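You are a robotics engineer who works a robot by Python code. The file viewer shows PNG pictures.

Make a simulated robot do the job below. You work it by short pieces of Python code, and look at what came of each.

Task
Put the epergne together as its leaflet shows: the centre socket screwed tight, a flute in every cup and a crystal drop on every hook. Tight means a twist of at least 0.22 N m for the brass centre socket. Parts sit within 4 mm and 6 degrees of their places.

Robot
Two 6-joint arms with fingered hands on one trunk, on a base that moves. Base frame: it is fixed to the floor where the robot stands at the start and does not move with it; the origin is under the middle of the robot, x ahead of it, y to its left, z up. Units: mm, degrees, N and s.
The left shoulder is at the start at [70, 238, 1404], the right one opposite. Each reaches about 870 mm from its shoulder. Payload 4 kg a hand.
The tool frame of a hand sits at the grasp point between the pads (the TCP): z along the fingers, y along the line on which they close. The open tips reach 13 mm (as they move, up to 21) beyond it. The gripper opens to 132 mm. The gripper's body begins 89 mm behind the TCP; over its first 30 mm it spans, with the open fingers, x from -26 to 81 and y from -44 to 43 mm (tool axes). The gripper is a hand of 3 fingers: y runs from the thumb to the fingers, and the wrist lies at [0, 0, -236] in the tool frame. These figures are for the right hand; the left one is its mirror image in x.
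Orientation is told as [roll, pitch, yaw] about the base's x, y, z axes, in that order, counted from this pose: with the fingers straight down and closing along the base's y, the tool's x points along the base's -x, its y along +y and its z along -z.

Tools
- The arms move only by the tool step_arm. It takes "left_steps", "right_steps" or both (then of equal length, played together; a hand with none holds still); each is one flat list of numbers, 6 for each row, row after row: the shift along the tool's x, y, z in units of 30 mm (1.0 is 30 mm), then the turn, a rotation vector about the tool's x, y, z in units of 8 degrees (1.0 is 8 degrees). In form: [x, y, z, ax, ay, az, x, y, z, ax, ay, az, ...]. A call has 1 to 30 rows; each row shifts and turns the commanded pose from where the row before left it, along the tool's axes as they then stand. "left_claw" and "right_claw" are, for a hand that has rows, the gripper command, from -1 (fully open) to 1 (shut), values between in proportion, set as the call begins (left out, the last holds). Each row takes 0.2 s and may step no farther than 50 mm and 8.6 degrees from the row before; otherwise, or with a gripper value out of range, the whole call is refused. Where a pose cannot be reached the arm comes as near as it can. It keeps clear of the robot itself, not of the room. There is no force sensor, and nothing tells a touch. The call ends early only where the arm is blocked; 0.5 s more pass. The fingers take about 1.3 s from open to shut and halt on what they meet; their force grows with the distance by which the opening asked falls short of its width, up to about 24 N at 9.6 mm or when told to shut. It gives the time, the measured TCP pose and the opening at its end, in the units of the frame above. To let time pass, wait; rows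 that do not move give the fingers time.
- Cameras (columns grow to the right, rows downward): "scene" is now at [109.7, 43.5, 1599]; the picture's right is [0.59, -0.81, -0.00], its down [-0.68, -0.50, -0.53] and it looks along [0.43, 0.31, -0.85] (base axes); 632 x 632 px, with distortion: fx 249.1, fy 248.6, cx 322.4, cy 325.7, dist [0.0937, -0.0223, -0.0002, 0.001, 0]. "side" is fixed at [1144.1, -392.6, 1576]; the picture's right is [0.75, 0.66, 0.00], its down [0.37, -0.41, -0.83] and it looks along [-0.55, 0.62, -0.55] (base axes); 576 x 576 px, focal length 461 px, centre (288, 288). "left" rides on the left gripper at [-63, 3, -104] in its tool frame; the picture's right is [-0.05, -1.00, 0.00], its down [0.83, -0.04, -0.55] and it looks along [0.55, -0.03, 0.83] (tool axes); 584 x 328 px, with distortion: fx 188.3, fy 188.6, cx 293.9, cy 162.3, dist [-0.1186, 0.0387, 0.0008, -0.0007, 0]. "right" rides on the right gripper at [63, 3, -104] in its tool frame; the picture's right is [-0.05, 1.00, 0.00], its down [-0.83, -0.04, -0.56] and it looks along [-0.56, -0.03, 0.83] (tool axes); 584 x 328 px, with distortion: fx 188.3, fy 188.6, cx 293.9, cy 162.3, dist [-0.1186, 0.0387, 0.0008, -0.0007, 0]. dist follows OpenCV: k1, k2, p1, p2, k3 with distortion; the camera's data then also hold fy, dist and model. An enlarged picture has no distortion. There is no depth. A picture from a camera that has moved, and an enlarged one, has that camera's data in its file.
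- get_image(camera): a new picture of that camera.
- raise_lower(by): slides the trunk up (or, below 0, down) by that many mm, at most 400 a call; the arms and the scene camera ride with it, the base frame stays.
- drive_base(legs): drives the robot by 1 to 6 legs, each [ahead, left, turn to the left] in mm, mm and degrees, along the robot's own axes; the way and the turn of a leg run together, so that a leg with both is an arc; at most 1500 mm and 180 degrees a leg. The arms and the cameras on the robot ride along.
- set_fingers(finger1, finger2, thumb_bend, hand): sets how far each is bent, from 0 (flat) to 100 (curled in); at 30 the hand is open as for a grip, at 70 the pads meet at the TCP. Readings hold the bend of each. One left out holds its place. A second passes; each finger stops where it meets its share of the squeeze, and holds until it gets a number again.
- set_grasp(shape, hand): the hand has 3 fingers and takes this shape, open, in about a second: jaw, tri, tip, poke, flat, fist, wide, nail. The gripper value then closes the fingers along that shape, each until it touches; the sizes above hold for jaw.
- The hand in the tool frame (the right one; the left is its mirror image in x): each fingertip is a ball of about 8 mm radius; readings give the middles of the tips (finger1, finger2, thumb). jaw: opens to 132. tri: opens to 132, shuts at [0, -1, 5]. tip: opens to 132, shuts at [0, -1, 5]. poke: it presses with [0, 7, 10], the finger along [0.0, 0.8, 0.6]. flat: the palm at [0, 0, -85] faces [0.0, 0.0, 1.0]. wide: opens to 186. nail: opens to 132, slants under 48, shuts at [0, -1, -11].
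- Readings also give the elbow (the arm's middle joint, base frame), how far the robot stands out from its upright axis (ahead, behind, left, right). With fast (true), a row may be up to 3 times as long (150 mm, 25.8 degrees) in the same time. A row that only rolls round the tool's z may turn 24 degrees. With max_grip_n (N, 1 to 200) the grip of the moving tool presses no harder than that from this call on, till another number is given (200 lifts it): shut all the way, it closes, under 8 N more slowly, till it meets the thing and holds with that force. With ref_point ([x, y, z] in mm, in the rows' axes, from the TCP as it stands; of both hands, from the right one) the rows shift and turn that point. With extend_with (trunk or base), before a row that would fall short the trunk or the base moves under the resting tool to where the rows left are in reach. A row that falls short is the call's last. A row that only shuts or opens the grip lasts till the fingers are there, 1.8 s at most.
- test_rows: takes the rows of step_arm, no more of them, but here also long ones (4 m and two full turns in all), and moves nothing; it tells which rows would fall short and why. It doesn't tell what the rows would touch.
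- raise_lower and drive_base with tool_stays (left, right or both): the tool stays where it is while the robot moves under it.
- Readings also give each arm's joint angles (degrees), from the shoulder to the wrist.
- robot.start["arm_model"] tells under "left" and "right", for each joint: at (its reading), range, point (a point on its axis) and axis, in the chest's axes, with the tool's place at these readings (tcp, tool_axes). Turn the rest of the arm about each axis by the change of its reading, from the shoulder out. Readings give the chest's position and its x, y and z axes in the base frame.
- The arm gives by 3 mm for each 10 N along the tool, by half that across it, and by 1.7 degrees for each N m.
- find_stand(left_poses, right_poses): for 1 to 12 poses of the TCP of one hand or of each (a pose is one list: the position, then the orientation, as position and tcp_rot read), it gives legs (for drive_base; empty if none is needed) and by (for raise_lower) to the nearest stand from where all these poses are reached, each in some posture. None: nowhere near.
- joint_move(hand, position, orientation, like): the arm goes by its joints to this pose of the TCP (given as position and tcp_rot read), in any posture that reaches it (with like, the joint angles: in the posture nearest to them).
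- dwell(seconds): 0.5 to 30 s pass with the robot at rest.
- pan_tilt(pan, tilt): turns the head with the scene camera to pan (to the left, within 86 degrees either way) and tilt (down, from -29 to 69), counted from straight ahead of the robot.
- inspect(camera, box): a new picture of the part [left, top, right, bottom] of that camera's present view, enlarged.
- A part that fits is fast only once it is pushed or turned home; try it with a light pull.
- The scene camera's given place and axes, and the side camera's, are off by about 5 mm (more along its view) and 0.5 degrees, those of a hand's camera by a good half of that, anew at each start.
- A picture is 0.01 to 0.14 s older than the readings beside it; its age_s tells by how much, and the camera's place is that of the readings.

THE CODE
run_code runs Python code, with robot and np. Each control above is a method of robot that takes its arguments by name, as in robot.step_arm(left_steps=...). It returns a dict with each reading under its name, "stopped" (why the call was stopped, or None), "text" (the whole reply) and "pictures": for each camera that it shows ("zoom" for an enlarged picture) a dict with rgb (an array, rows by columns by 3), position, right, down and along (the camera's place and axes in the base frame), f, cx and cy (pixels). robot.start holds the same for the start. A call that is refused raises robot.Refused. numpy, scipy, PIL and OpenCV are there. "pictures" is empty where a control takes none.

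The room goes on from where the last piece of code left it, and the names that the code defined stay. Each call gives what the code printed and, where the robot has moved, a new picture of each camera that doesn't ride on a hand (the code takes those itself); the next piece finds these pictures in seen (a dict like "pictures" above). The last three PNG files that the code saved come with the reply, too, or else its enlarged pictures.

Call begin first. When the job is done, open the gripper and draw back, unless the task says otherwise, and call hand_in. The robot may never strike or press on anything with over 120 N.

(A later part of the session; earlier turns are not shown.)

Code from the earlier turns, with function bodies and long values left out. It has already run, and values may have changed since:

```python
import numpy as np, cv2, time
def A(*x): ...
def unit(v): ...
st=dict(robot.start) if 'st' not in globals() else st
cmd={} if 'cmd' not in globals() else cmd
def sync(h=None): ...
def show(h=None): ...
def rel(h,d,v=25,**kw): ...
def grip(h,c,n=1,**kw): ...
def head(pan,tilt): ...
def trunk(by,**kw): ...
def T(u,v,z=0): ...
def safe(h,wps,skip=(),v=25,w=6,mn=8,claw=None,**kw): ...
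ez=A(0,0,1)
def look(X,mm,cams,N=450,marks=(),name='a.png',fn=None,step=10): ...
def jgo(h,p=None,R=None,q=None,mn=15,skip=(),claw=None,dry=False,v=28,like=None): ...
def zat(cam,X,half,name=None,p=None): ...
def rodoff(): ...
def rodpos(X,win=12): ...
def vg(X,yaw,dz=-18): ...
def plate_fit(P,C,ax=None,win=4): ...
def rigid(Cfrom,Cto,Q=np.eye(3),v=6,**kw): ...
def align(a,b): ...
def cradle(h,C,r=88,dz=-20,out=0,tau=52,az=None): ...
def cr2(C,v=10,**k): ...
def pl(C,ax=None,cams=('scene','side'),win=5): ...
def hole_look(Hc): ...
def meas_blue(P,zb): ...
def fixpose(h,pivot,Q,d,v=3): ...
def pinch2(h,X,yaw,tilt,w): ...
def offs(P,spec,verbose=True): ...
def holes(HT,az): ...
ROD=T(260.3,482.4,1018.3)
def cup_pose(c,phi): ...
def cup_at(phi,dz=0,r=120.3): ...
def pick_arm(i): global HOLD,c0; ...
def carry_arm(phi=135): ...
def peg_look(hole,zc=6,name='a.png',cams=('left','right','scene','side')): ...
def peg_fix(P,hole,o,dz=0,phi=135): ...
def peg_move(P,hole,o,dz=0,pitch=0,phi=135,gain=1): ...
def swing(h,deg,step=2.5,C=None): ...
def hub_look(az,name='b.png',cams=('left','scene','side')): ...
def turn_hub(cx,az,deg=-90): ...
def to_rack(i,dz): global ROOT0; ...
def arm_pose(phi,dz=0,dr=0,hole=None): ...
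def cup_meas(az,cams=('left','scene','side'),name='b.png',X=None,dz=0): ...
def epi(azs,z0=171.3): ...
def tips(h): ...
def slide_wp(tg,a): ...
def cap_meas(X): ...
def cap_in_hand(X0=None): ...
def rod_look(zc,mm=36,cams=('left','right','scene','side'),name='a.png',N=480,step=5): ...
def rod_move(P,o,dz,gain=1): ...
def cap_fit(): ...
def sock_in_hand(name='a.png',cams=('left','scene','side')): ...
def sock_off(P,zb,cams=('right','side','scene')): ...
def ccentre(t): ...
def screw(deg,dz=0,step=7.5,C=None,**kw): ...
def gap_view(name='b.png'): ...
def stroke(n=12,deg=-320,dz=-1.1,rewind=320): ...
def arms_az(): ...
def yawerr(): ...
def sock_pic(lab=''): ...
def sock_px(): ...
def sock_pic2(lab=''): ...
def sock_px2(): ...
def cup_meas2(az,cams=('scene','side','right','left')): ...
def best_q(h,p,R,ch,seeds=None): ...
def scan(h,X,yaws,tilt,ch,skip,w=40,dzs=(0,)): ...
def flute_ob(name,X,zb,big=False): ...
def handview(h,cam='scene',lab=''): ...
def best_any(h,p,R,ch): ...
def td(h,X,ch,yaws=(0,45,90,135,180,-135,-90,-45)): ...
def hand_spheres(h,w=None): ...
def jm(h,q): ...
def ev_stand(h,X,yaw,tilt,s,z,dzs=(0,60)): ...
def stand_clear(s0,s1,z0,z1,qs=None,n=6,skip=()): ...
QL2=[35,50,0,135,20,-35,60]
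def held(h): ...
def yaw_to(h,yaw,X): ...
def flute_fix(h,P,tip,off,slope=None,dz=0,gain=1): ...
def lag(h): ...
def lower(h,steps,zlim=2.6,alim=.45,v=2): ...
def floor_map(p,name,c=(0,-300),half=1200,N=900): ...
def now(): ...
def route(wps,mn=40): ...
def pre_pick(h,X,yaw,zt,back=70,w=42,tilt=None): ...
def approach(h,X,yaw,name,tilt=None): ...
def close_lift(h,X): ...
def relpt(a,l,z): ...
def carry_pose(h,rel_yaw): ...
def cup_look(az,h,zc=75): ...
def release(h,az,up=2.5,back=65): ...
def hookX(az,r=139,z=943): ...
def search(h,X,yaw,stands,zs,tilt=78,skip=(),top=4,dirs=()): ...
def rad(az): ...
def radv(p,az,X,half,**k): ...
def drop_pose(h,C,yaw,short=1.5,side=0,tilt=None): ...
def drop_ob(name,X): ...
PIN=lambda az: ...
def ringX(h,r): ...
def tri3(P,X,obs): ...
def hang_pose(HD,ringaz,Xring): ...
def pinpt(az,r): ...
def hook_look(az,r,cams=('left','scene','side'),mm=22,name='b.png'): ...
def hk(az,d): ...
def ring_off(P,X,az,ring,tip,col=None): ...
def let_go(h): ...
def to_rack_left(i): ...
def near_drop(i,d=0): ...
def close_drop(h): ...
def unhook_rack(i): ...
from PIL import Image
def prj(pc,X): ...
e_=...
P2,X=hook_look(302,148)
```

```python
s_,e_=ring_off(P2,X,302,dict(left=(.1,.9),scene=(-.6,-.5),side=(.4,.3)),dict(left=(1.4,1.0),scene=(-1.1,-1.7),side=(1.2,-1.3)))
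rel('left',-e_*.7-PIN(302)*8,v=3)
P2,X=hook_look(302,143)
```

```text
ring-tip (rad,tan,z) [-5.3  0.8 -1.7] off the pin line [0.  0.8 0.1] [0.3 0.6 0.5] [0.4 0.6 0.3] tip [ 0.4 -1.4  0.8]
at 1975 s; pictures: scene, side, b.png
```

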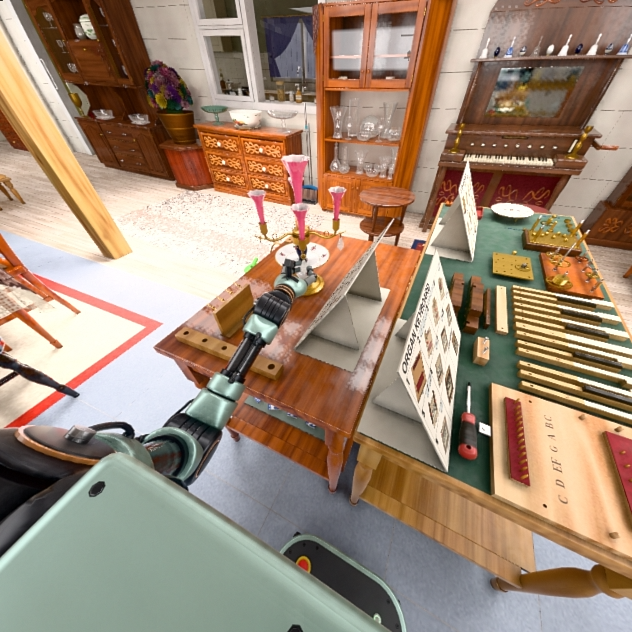

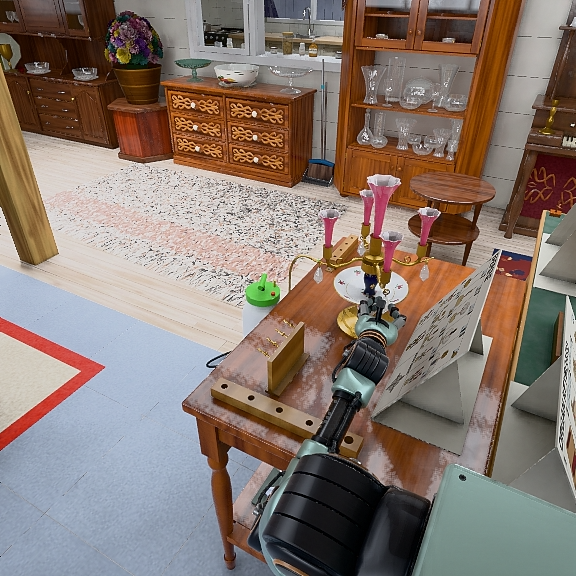

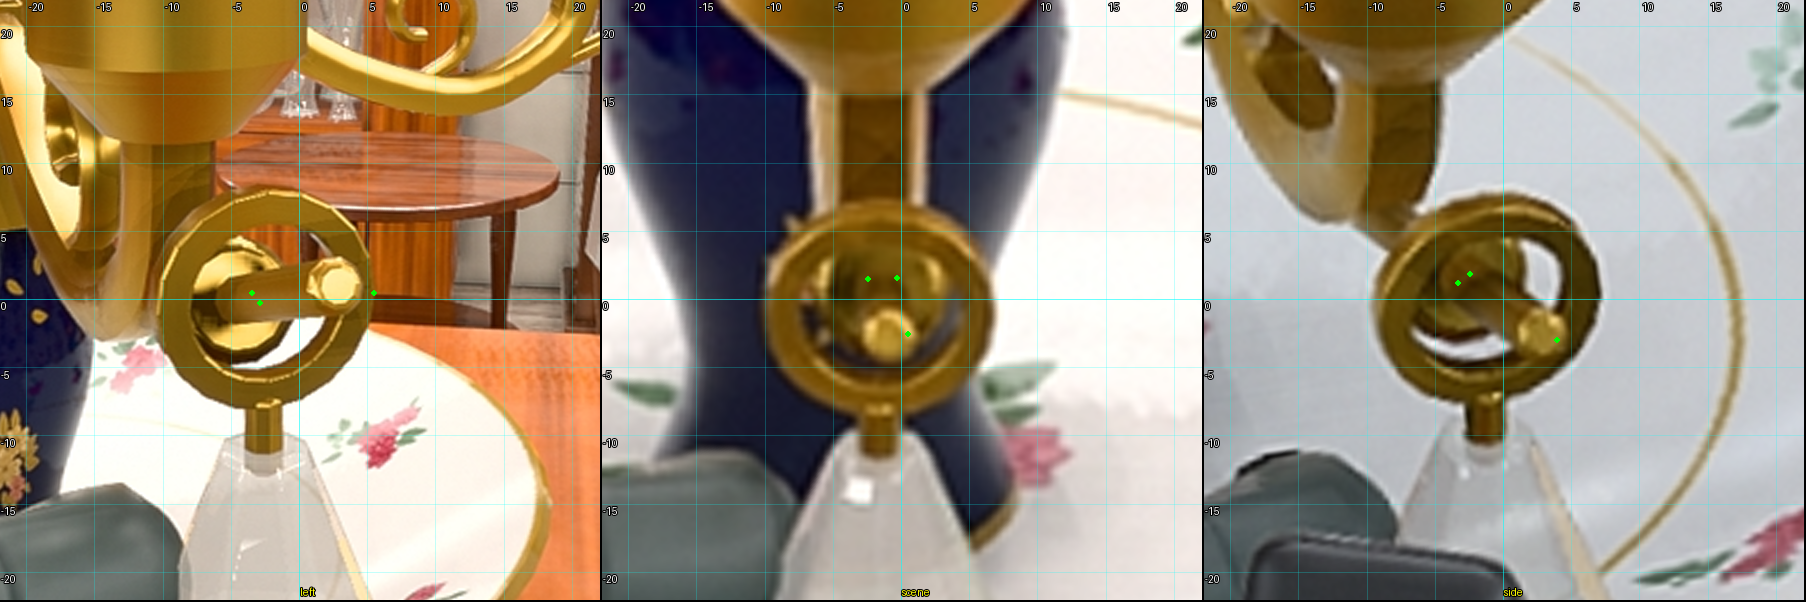

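```python
s_,e_=ring_off(P2,X,302,dict(left=(-2.5,.1),scene=(-1.6,-.4),side=(-1.2,.2)),dict(left=(2.5,1.2),scene=(-.9,-2.6),side=(2.8,-2.4)))
adv=float(np.clip(15+s_,0,3.5)); print(adv)
rel('left',-e_*.6-PIN(302)*adv,v=2)
rel('left',-ez*3.0,v=2)
P2,X=hook_look(302,142)
```

```text
ring-tip (rad,tan,z) [-12.   -0.2  -4.4] off the pin line [ 0.  -0.2 -0.3] [0.8 0.6 0.6] [0.9 0.7 0.7] tip [-1.5 -1.3 -0.1]
3.0260150546959697
at 1976 s; pictures: scene, side, b.png
```

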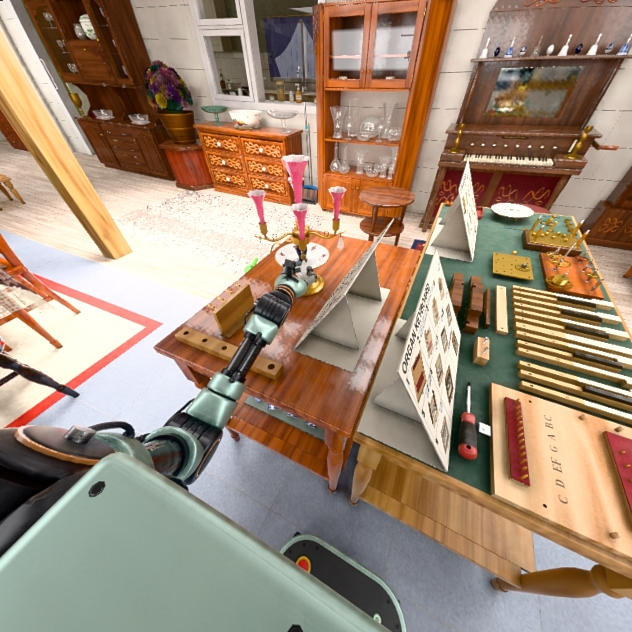

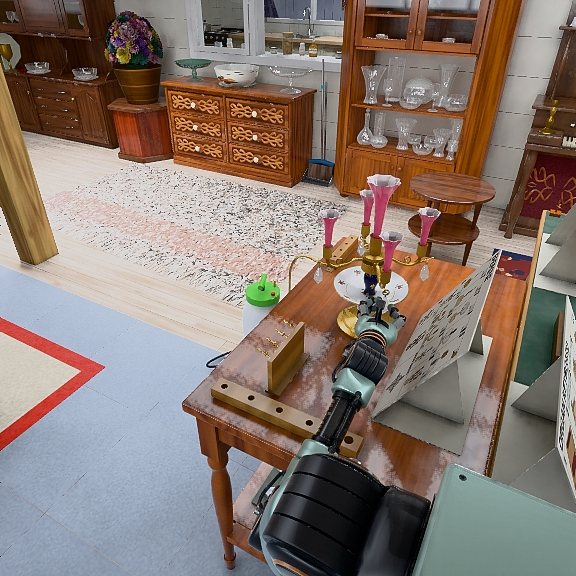

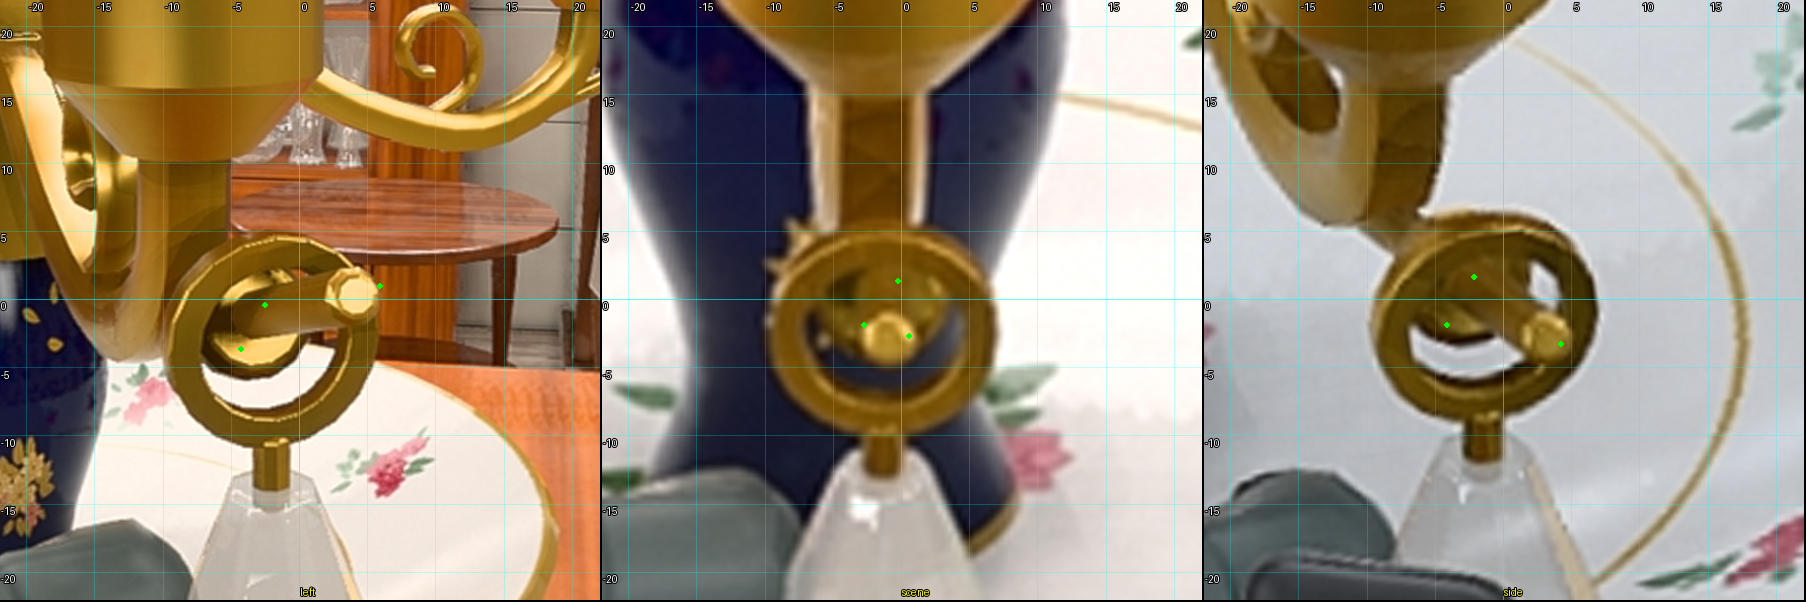

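```python
s_,e_=ring_off(P2,X,302,dict(left=(-2.0,-2.9),scene=(-1.3,-2.1),side=(-1.4,-1.3)),dict(left=(3.8,.6),scene=(-.9,-2.9),side=(3.1,-2.7)))
rel('left',-ez*1.2,v=2)
let_go('left'); sync('left'); show('left')
drop_ob('hd302',hookX(302,140,940))
X=hookX(302,140,958)
P=look(X,45,('left','scene','side'),N=600,name='b.png',step=5)
```

```text
ring-tip (rad,tan,z) [-14.8   0.1  -7.6] off the pin line [ 0.   0.1 -2.5] [0.2 0.4 0.6] [0.2 0.5 0.6] tip [-1.5 -1.1 -0.6]
left [734.3 410.8 943. ] [ 39.3 -82.6  72.8] w 34.2 err [0. 0. 0.] [0. 0. 0.] q [16.3, 19.1, 0.0, 95.6, -4.1, -29.5, 107.5]
at 1982 s; pictures: scene, side, b.png
```

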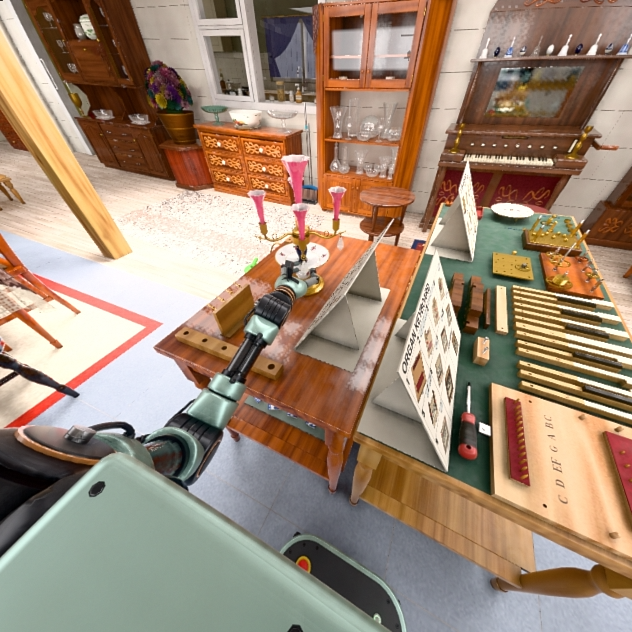

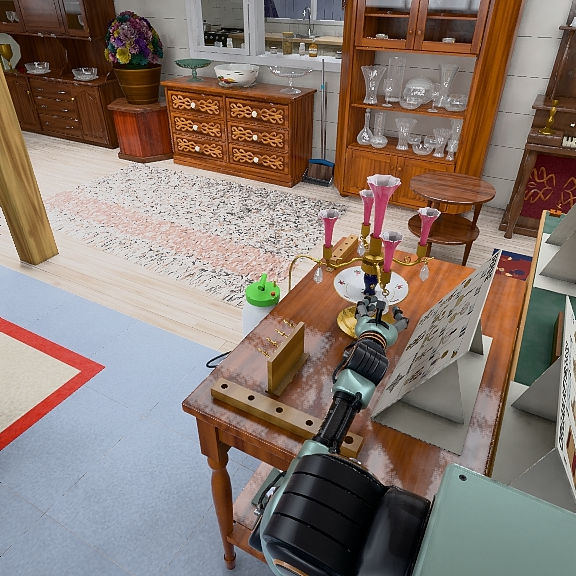

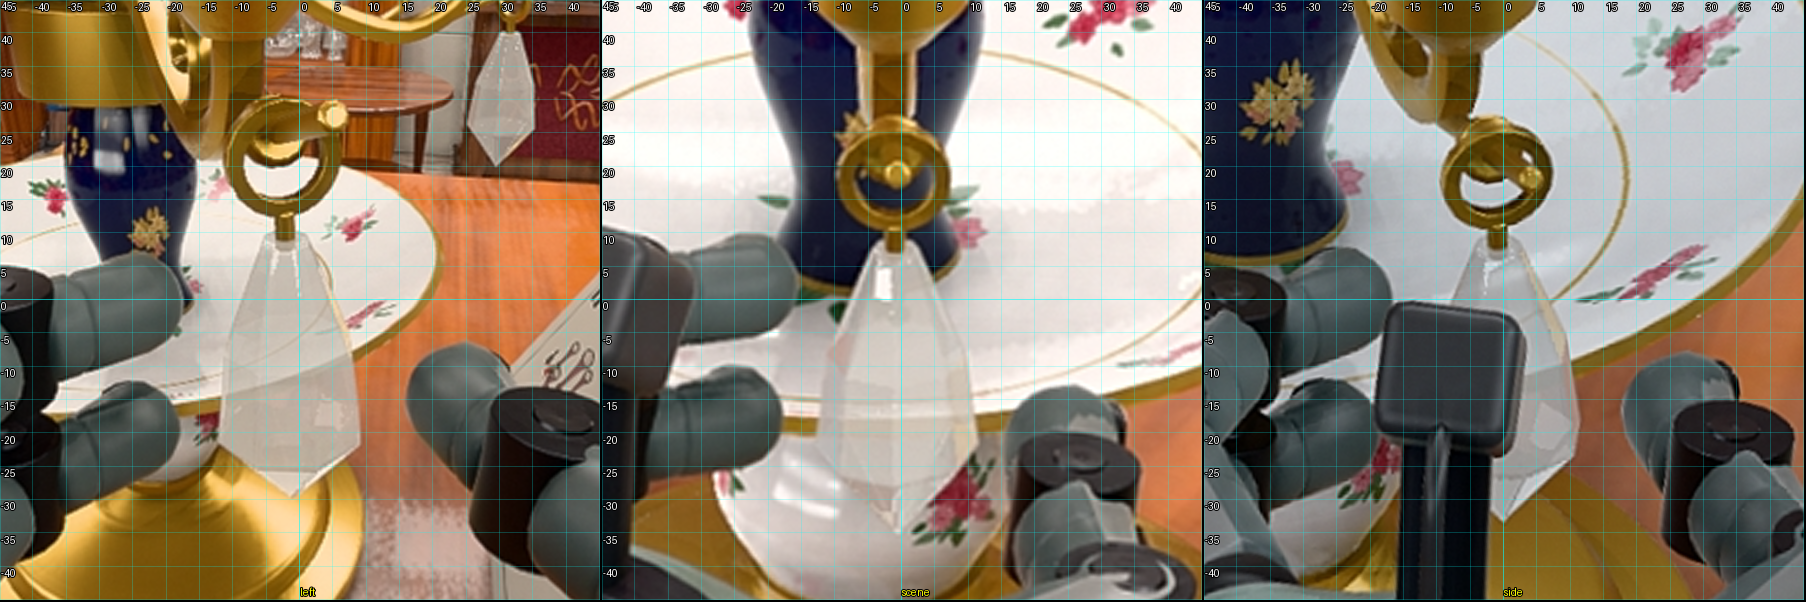

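```python
p,R=cmd['left']; b=unit(A(R[0,2],R[1,2],0))
safe('left',[(p-b*25,R)],v=6,mn=1)
safe('left',[(p-b*75,R)],v=12,mn=1); show('left')
X=hookX(302,140,958)
P=look(X,45,('left','scene','side'),N=600,name='b.png',step=5)
route([(now()[0],-540,90)],mn=30)
print(stand_clear(now(),now(),1160,1296))
trunk(1296-st['chest position'][2])
```

```text
left [762.9 339.9 941.5] [ 39.  -82.5  73.2] w 34.2 err [ 0.1  -1.53 -1.5 ] [-0.11 -0.01  0.1 ] q [2.8, 23.7, 0.0, 112.2, -9.4, -34.2, 117.6]
None [1303.7, -384.7, 102.8]
stand [ 713.1 -543.2   90. ]
{'left': ('leaflet', (96, 'th', 0)), 'right': ('leaflet', (530, 'th', 0))}
at 1990 s; pictures: scene, side, b.png
```

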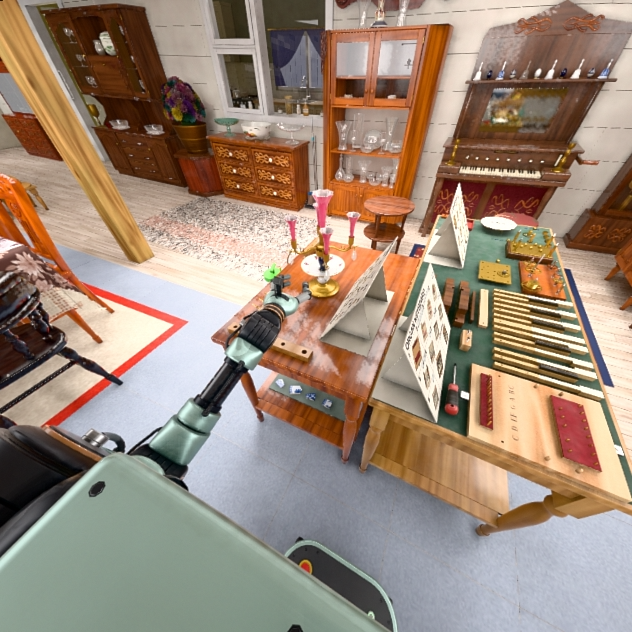

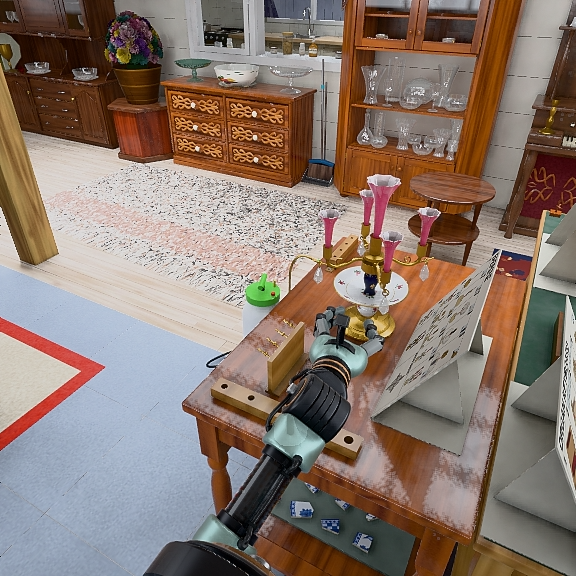

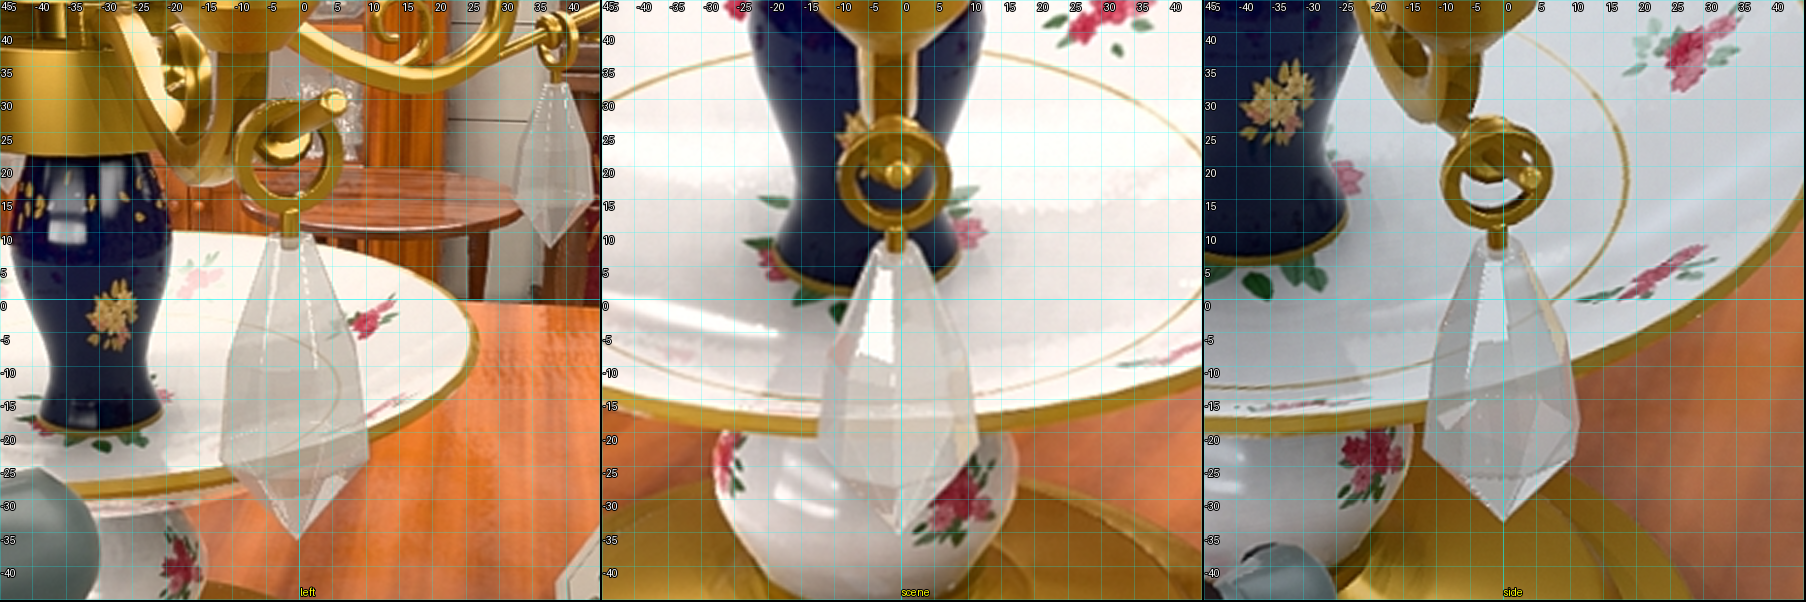

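```python
route([(-100,-540,90)],mn=60)
jgo('left',q=QL2,dry=True,mn=100)
```

```text
None [492.5, -569.5, 103.6]
stand [-118.9 -543.7   90.8]
left [ 35  50   0 135  20 -35  60] [-381.79  -17.54 1516.94] (np.float64(0.2), np.float64(9.0), np.float64(2.9)) [('other', (435, 'cam-cam', 20)), ('table', (518, 'wrist', 0)), ('fluterack', (556, 'th', 0)), ('droprack', (616, 'th', 0))]
at 1995 s; pictures: scene, side
```

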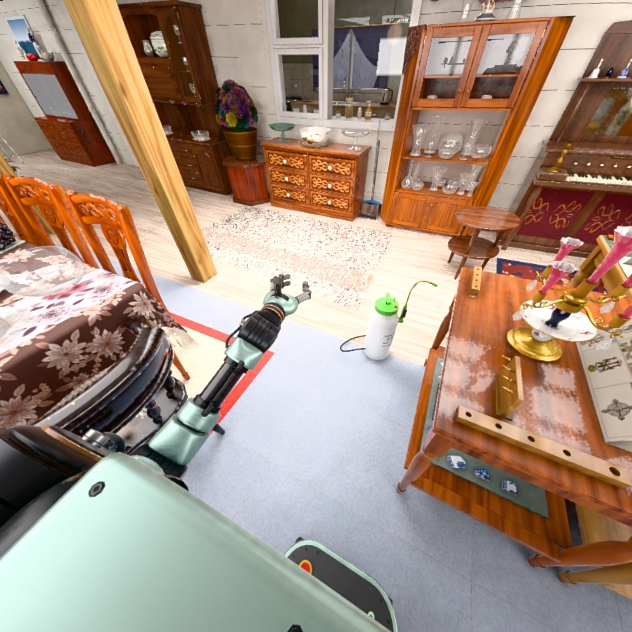

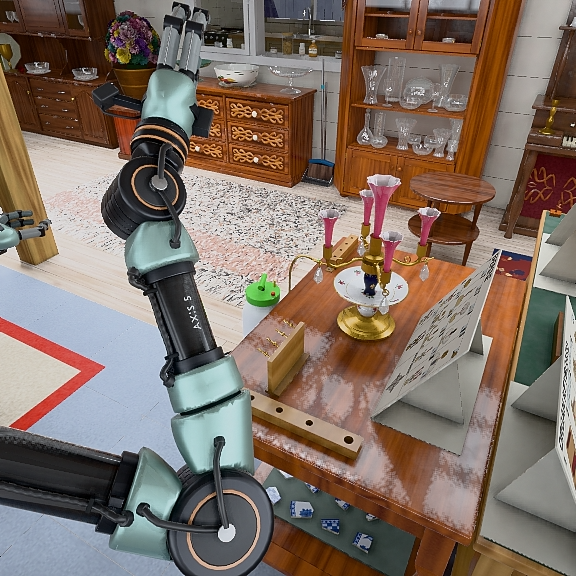

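```python
jgo('left',q=QL2,mn=100)
grip('left',-1,6,max_grip_n=20); grip('right',-1,6,max_grip_n=20)
route([(-260,-360,0),(-520,-100,0),(-520,330,0)],mn=80)
head(5,32)
print(st['left_width'],st['right_width'])
X=A(ROD[0],ROD[1],0) if len(ROD)==3 else None
Xc=hookX(0,0,990)
P=look(Xc,235,('scene','side'),N=900,name='a.png',step=100)
P=look(T(464,370,912),250,('scene',),N=1100,name='b.png',step=500)
```

```text
None [-91.1, 196.8, 12.3]
stand [-518.2  332.9   -0.5]
131.1 131.9
at 2016 s; pictures: scene, side, a.png, b.png
```

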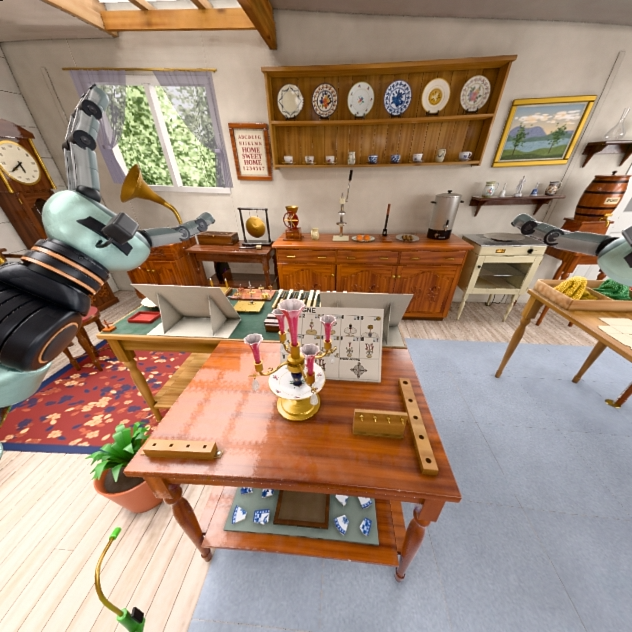

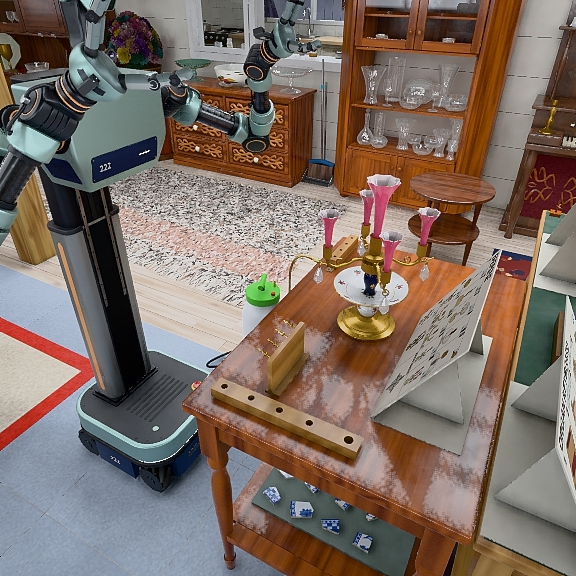

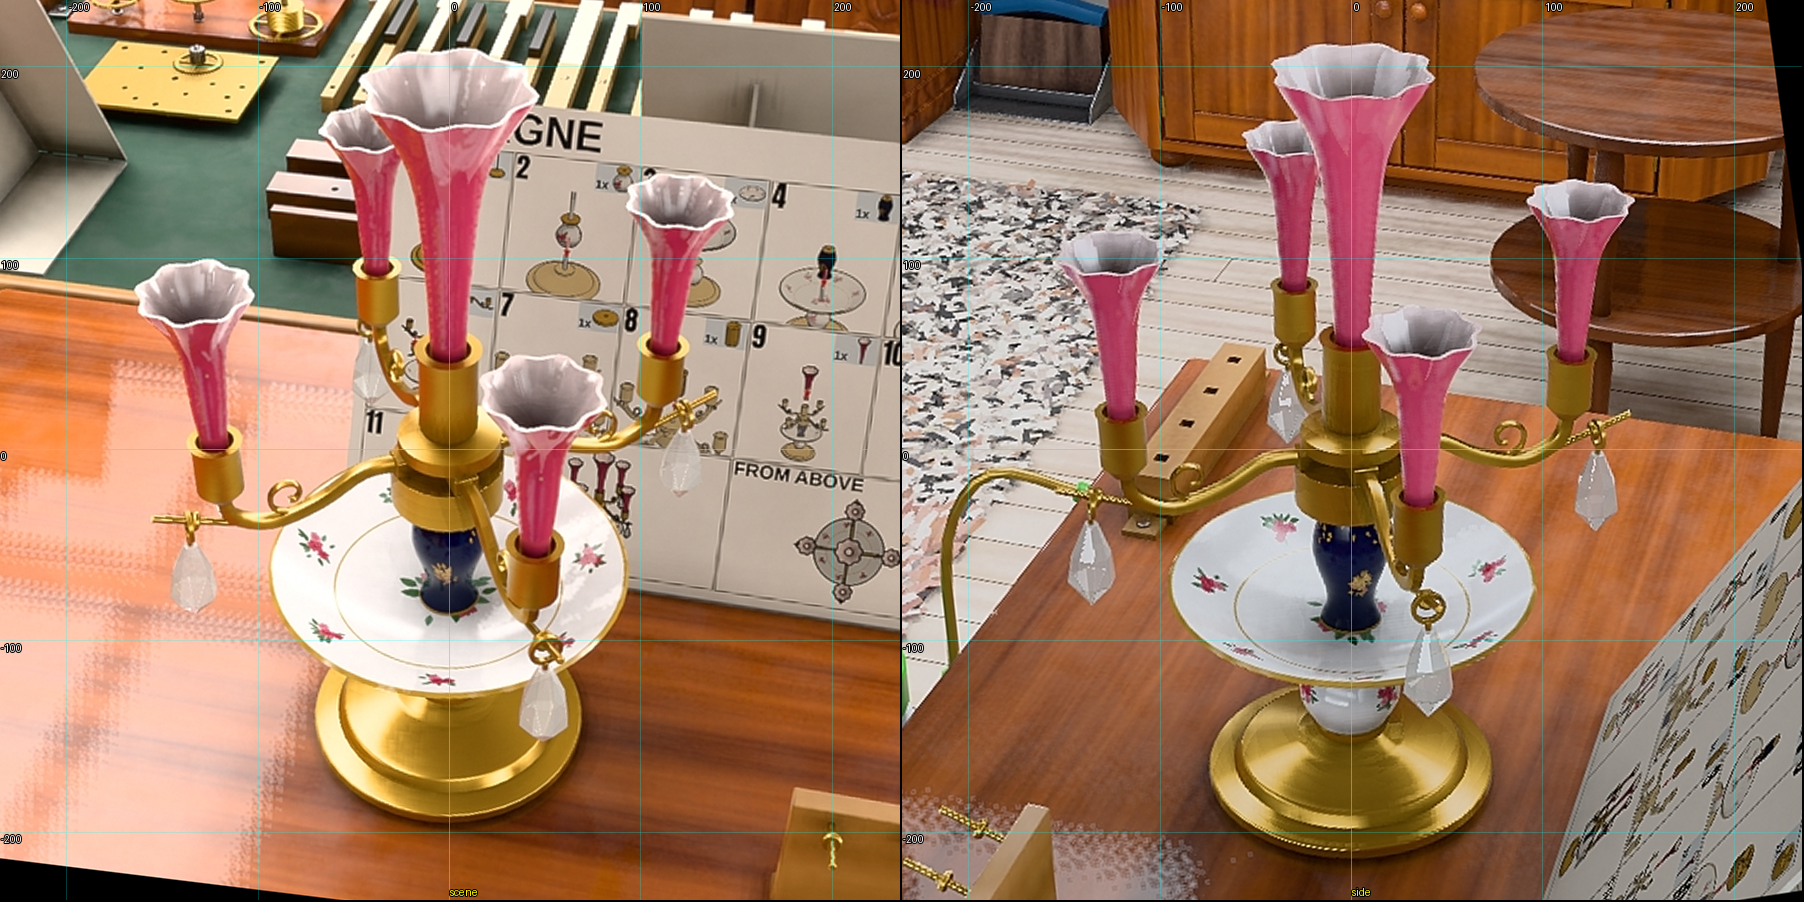

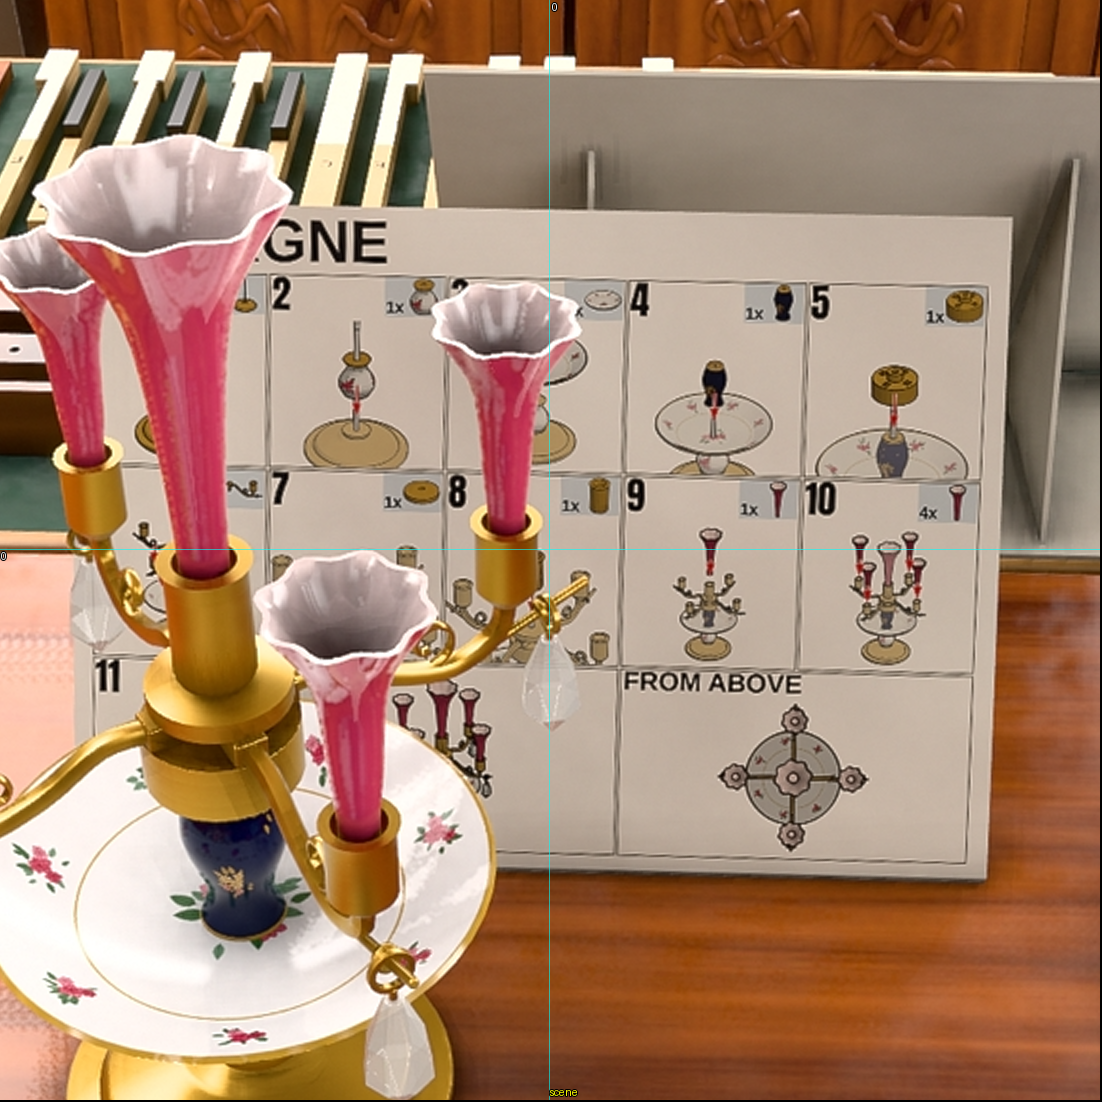

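```python
robot.dwell(seconds=8)
rows=[]
for cam in ('scene','side'):
    ims=[]
    for az in (32,122,212,302):
        look(hookX(az,138,960),42,(cam,),N=450,name='t.png',step=20)
        ims.append(np.array(Image.open('t.png').convert('RGB'))[:450,:450])
    rows.append(np.hstack(ims))
look(hookX(0,0,990),70,('scene','side'),N=800,name='b.png',step=20)
Image.fromarray(np.vstack(rows)).save('a.png')
```

```text
at 2024 s; pictures: scene, side, t.png, b.png, a.png
```

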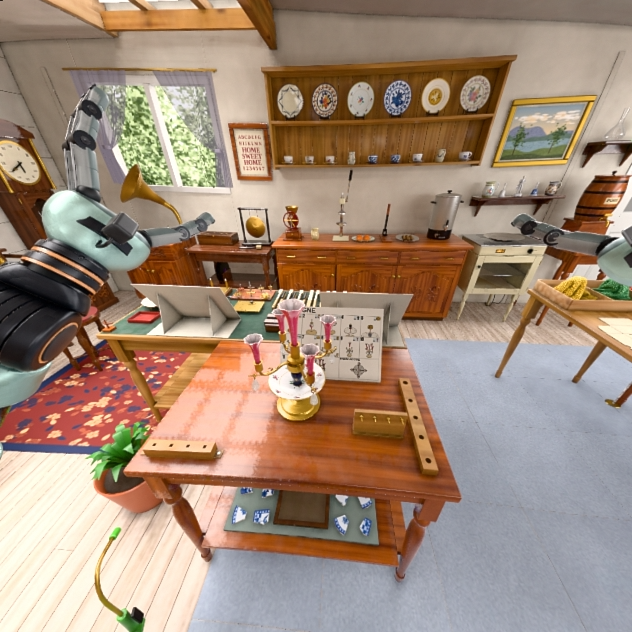

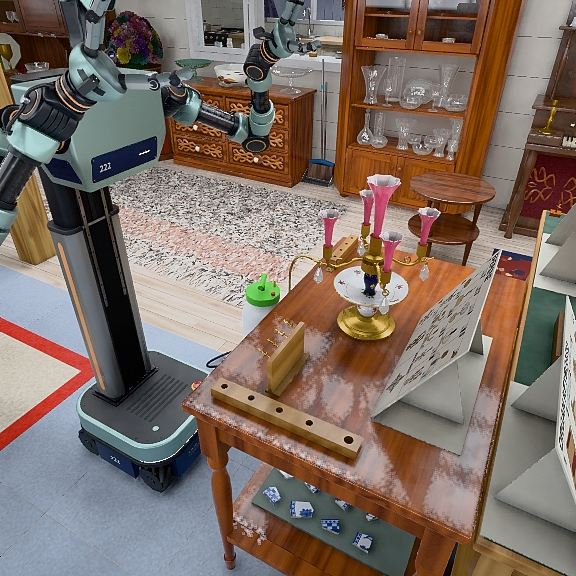

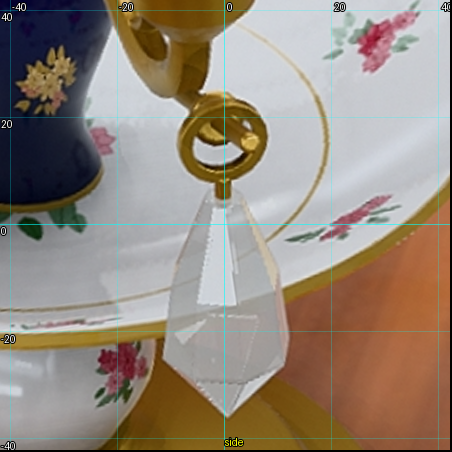

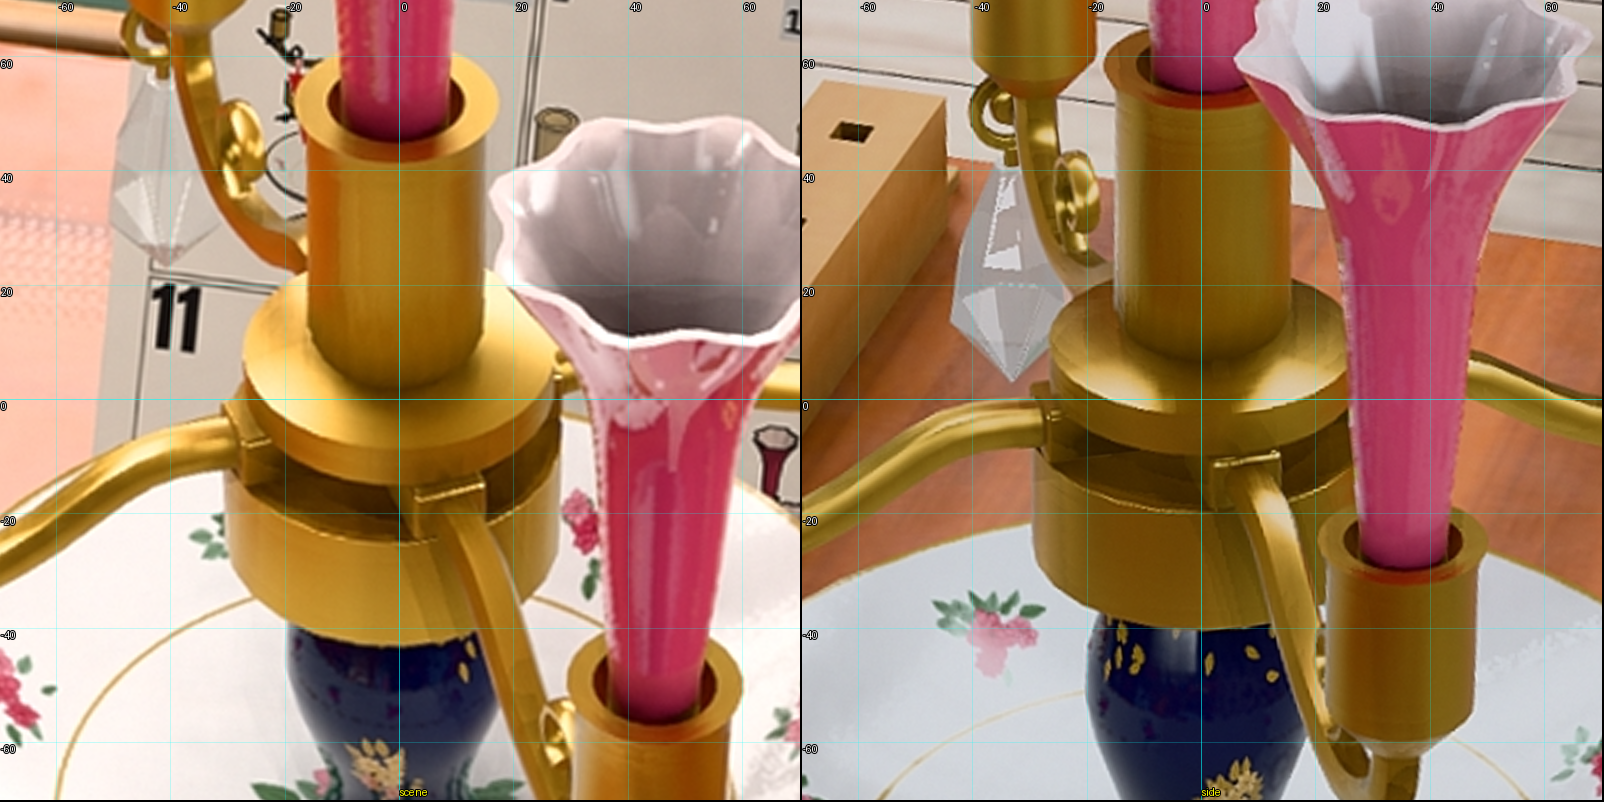

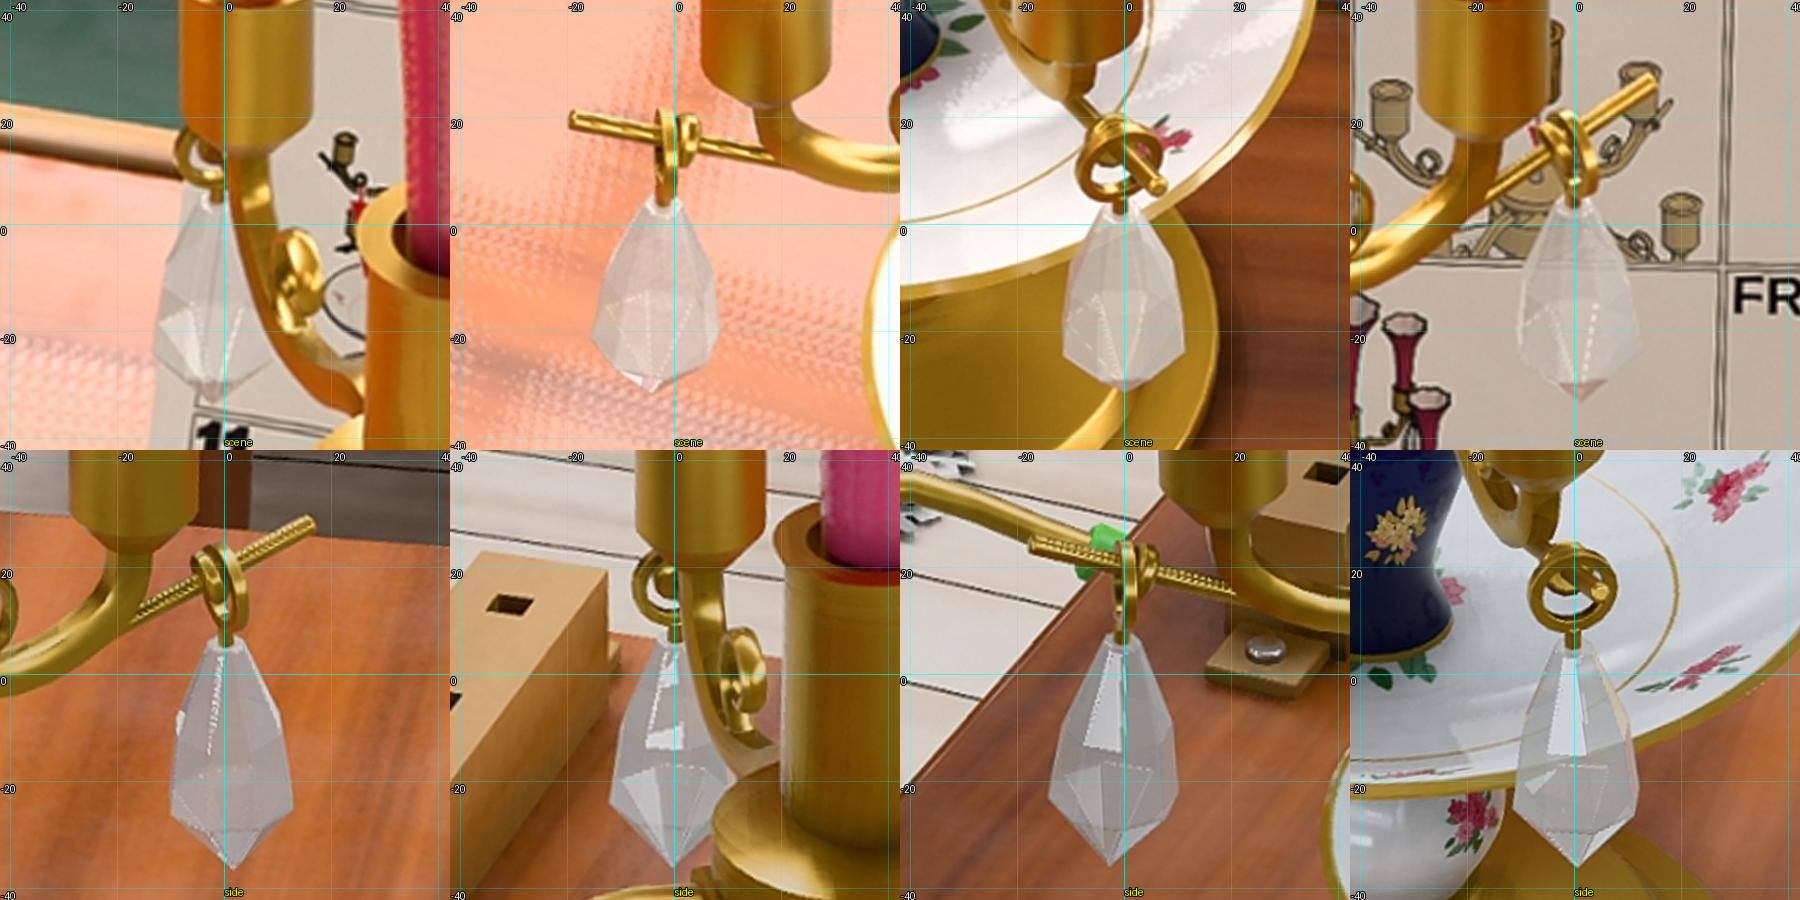

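Request:
hand_in()

```text
Handed in.
```

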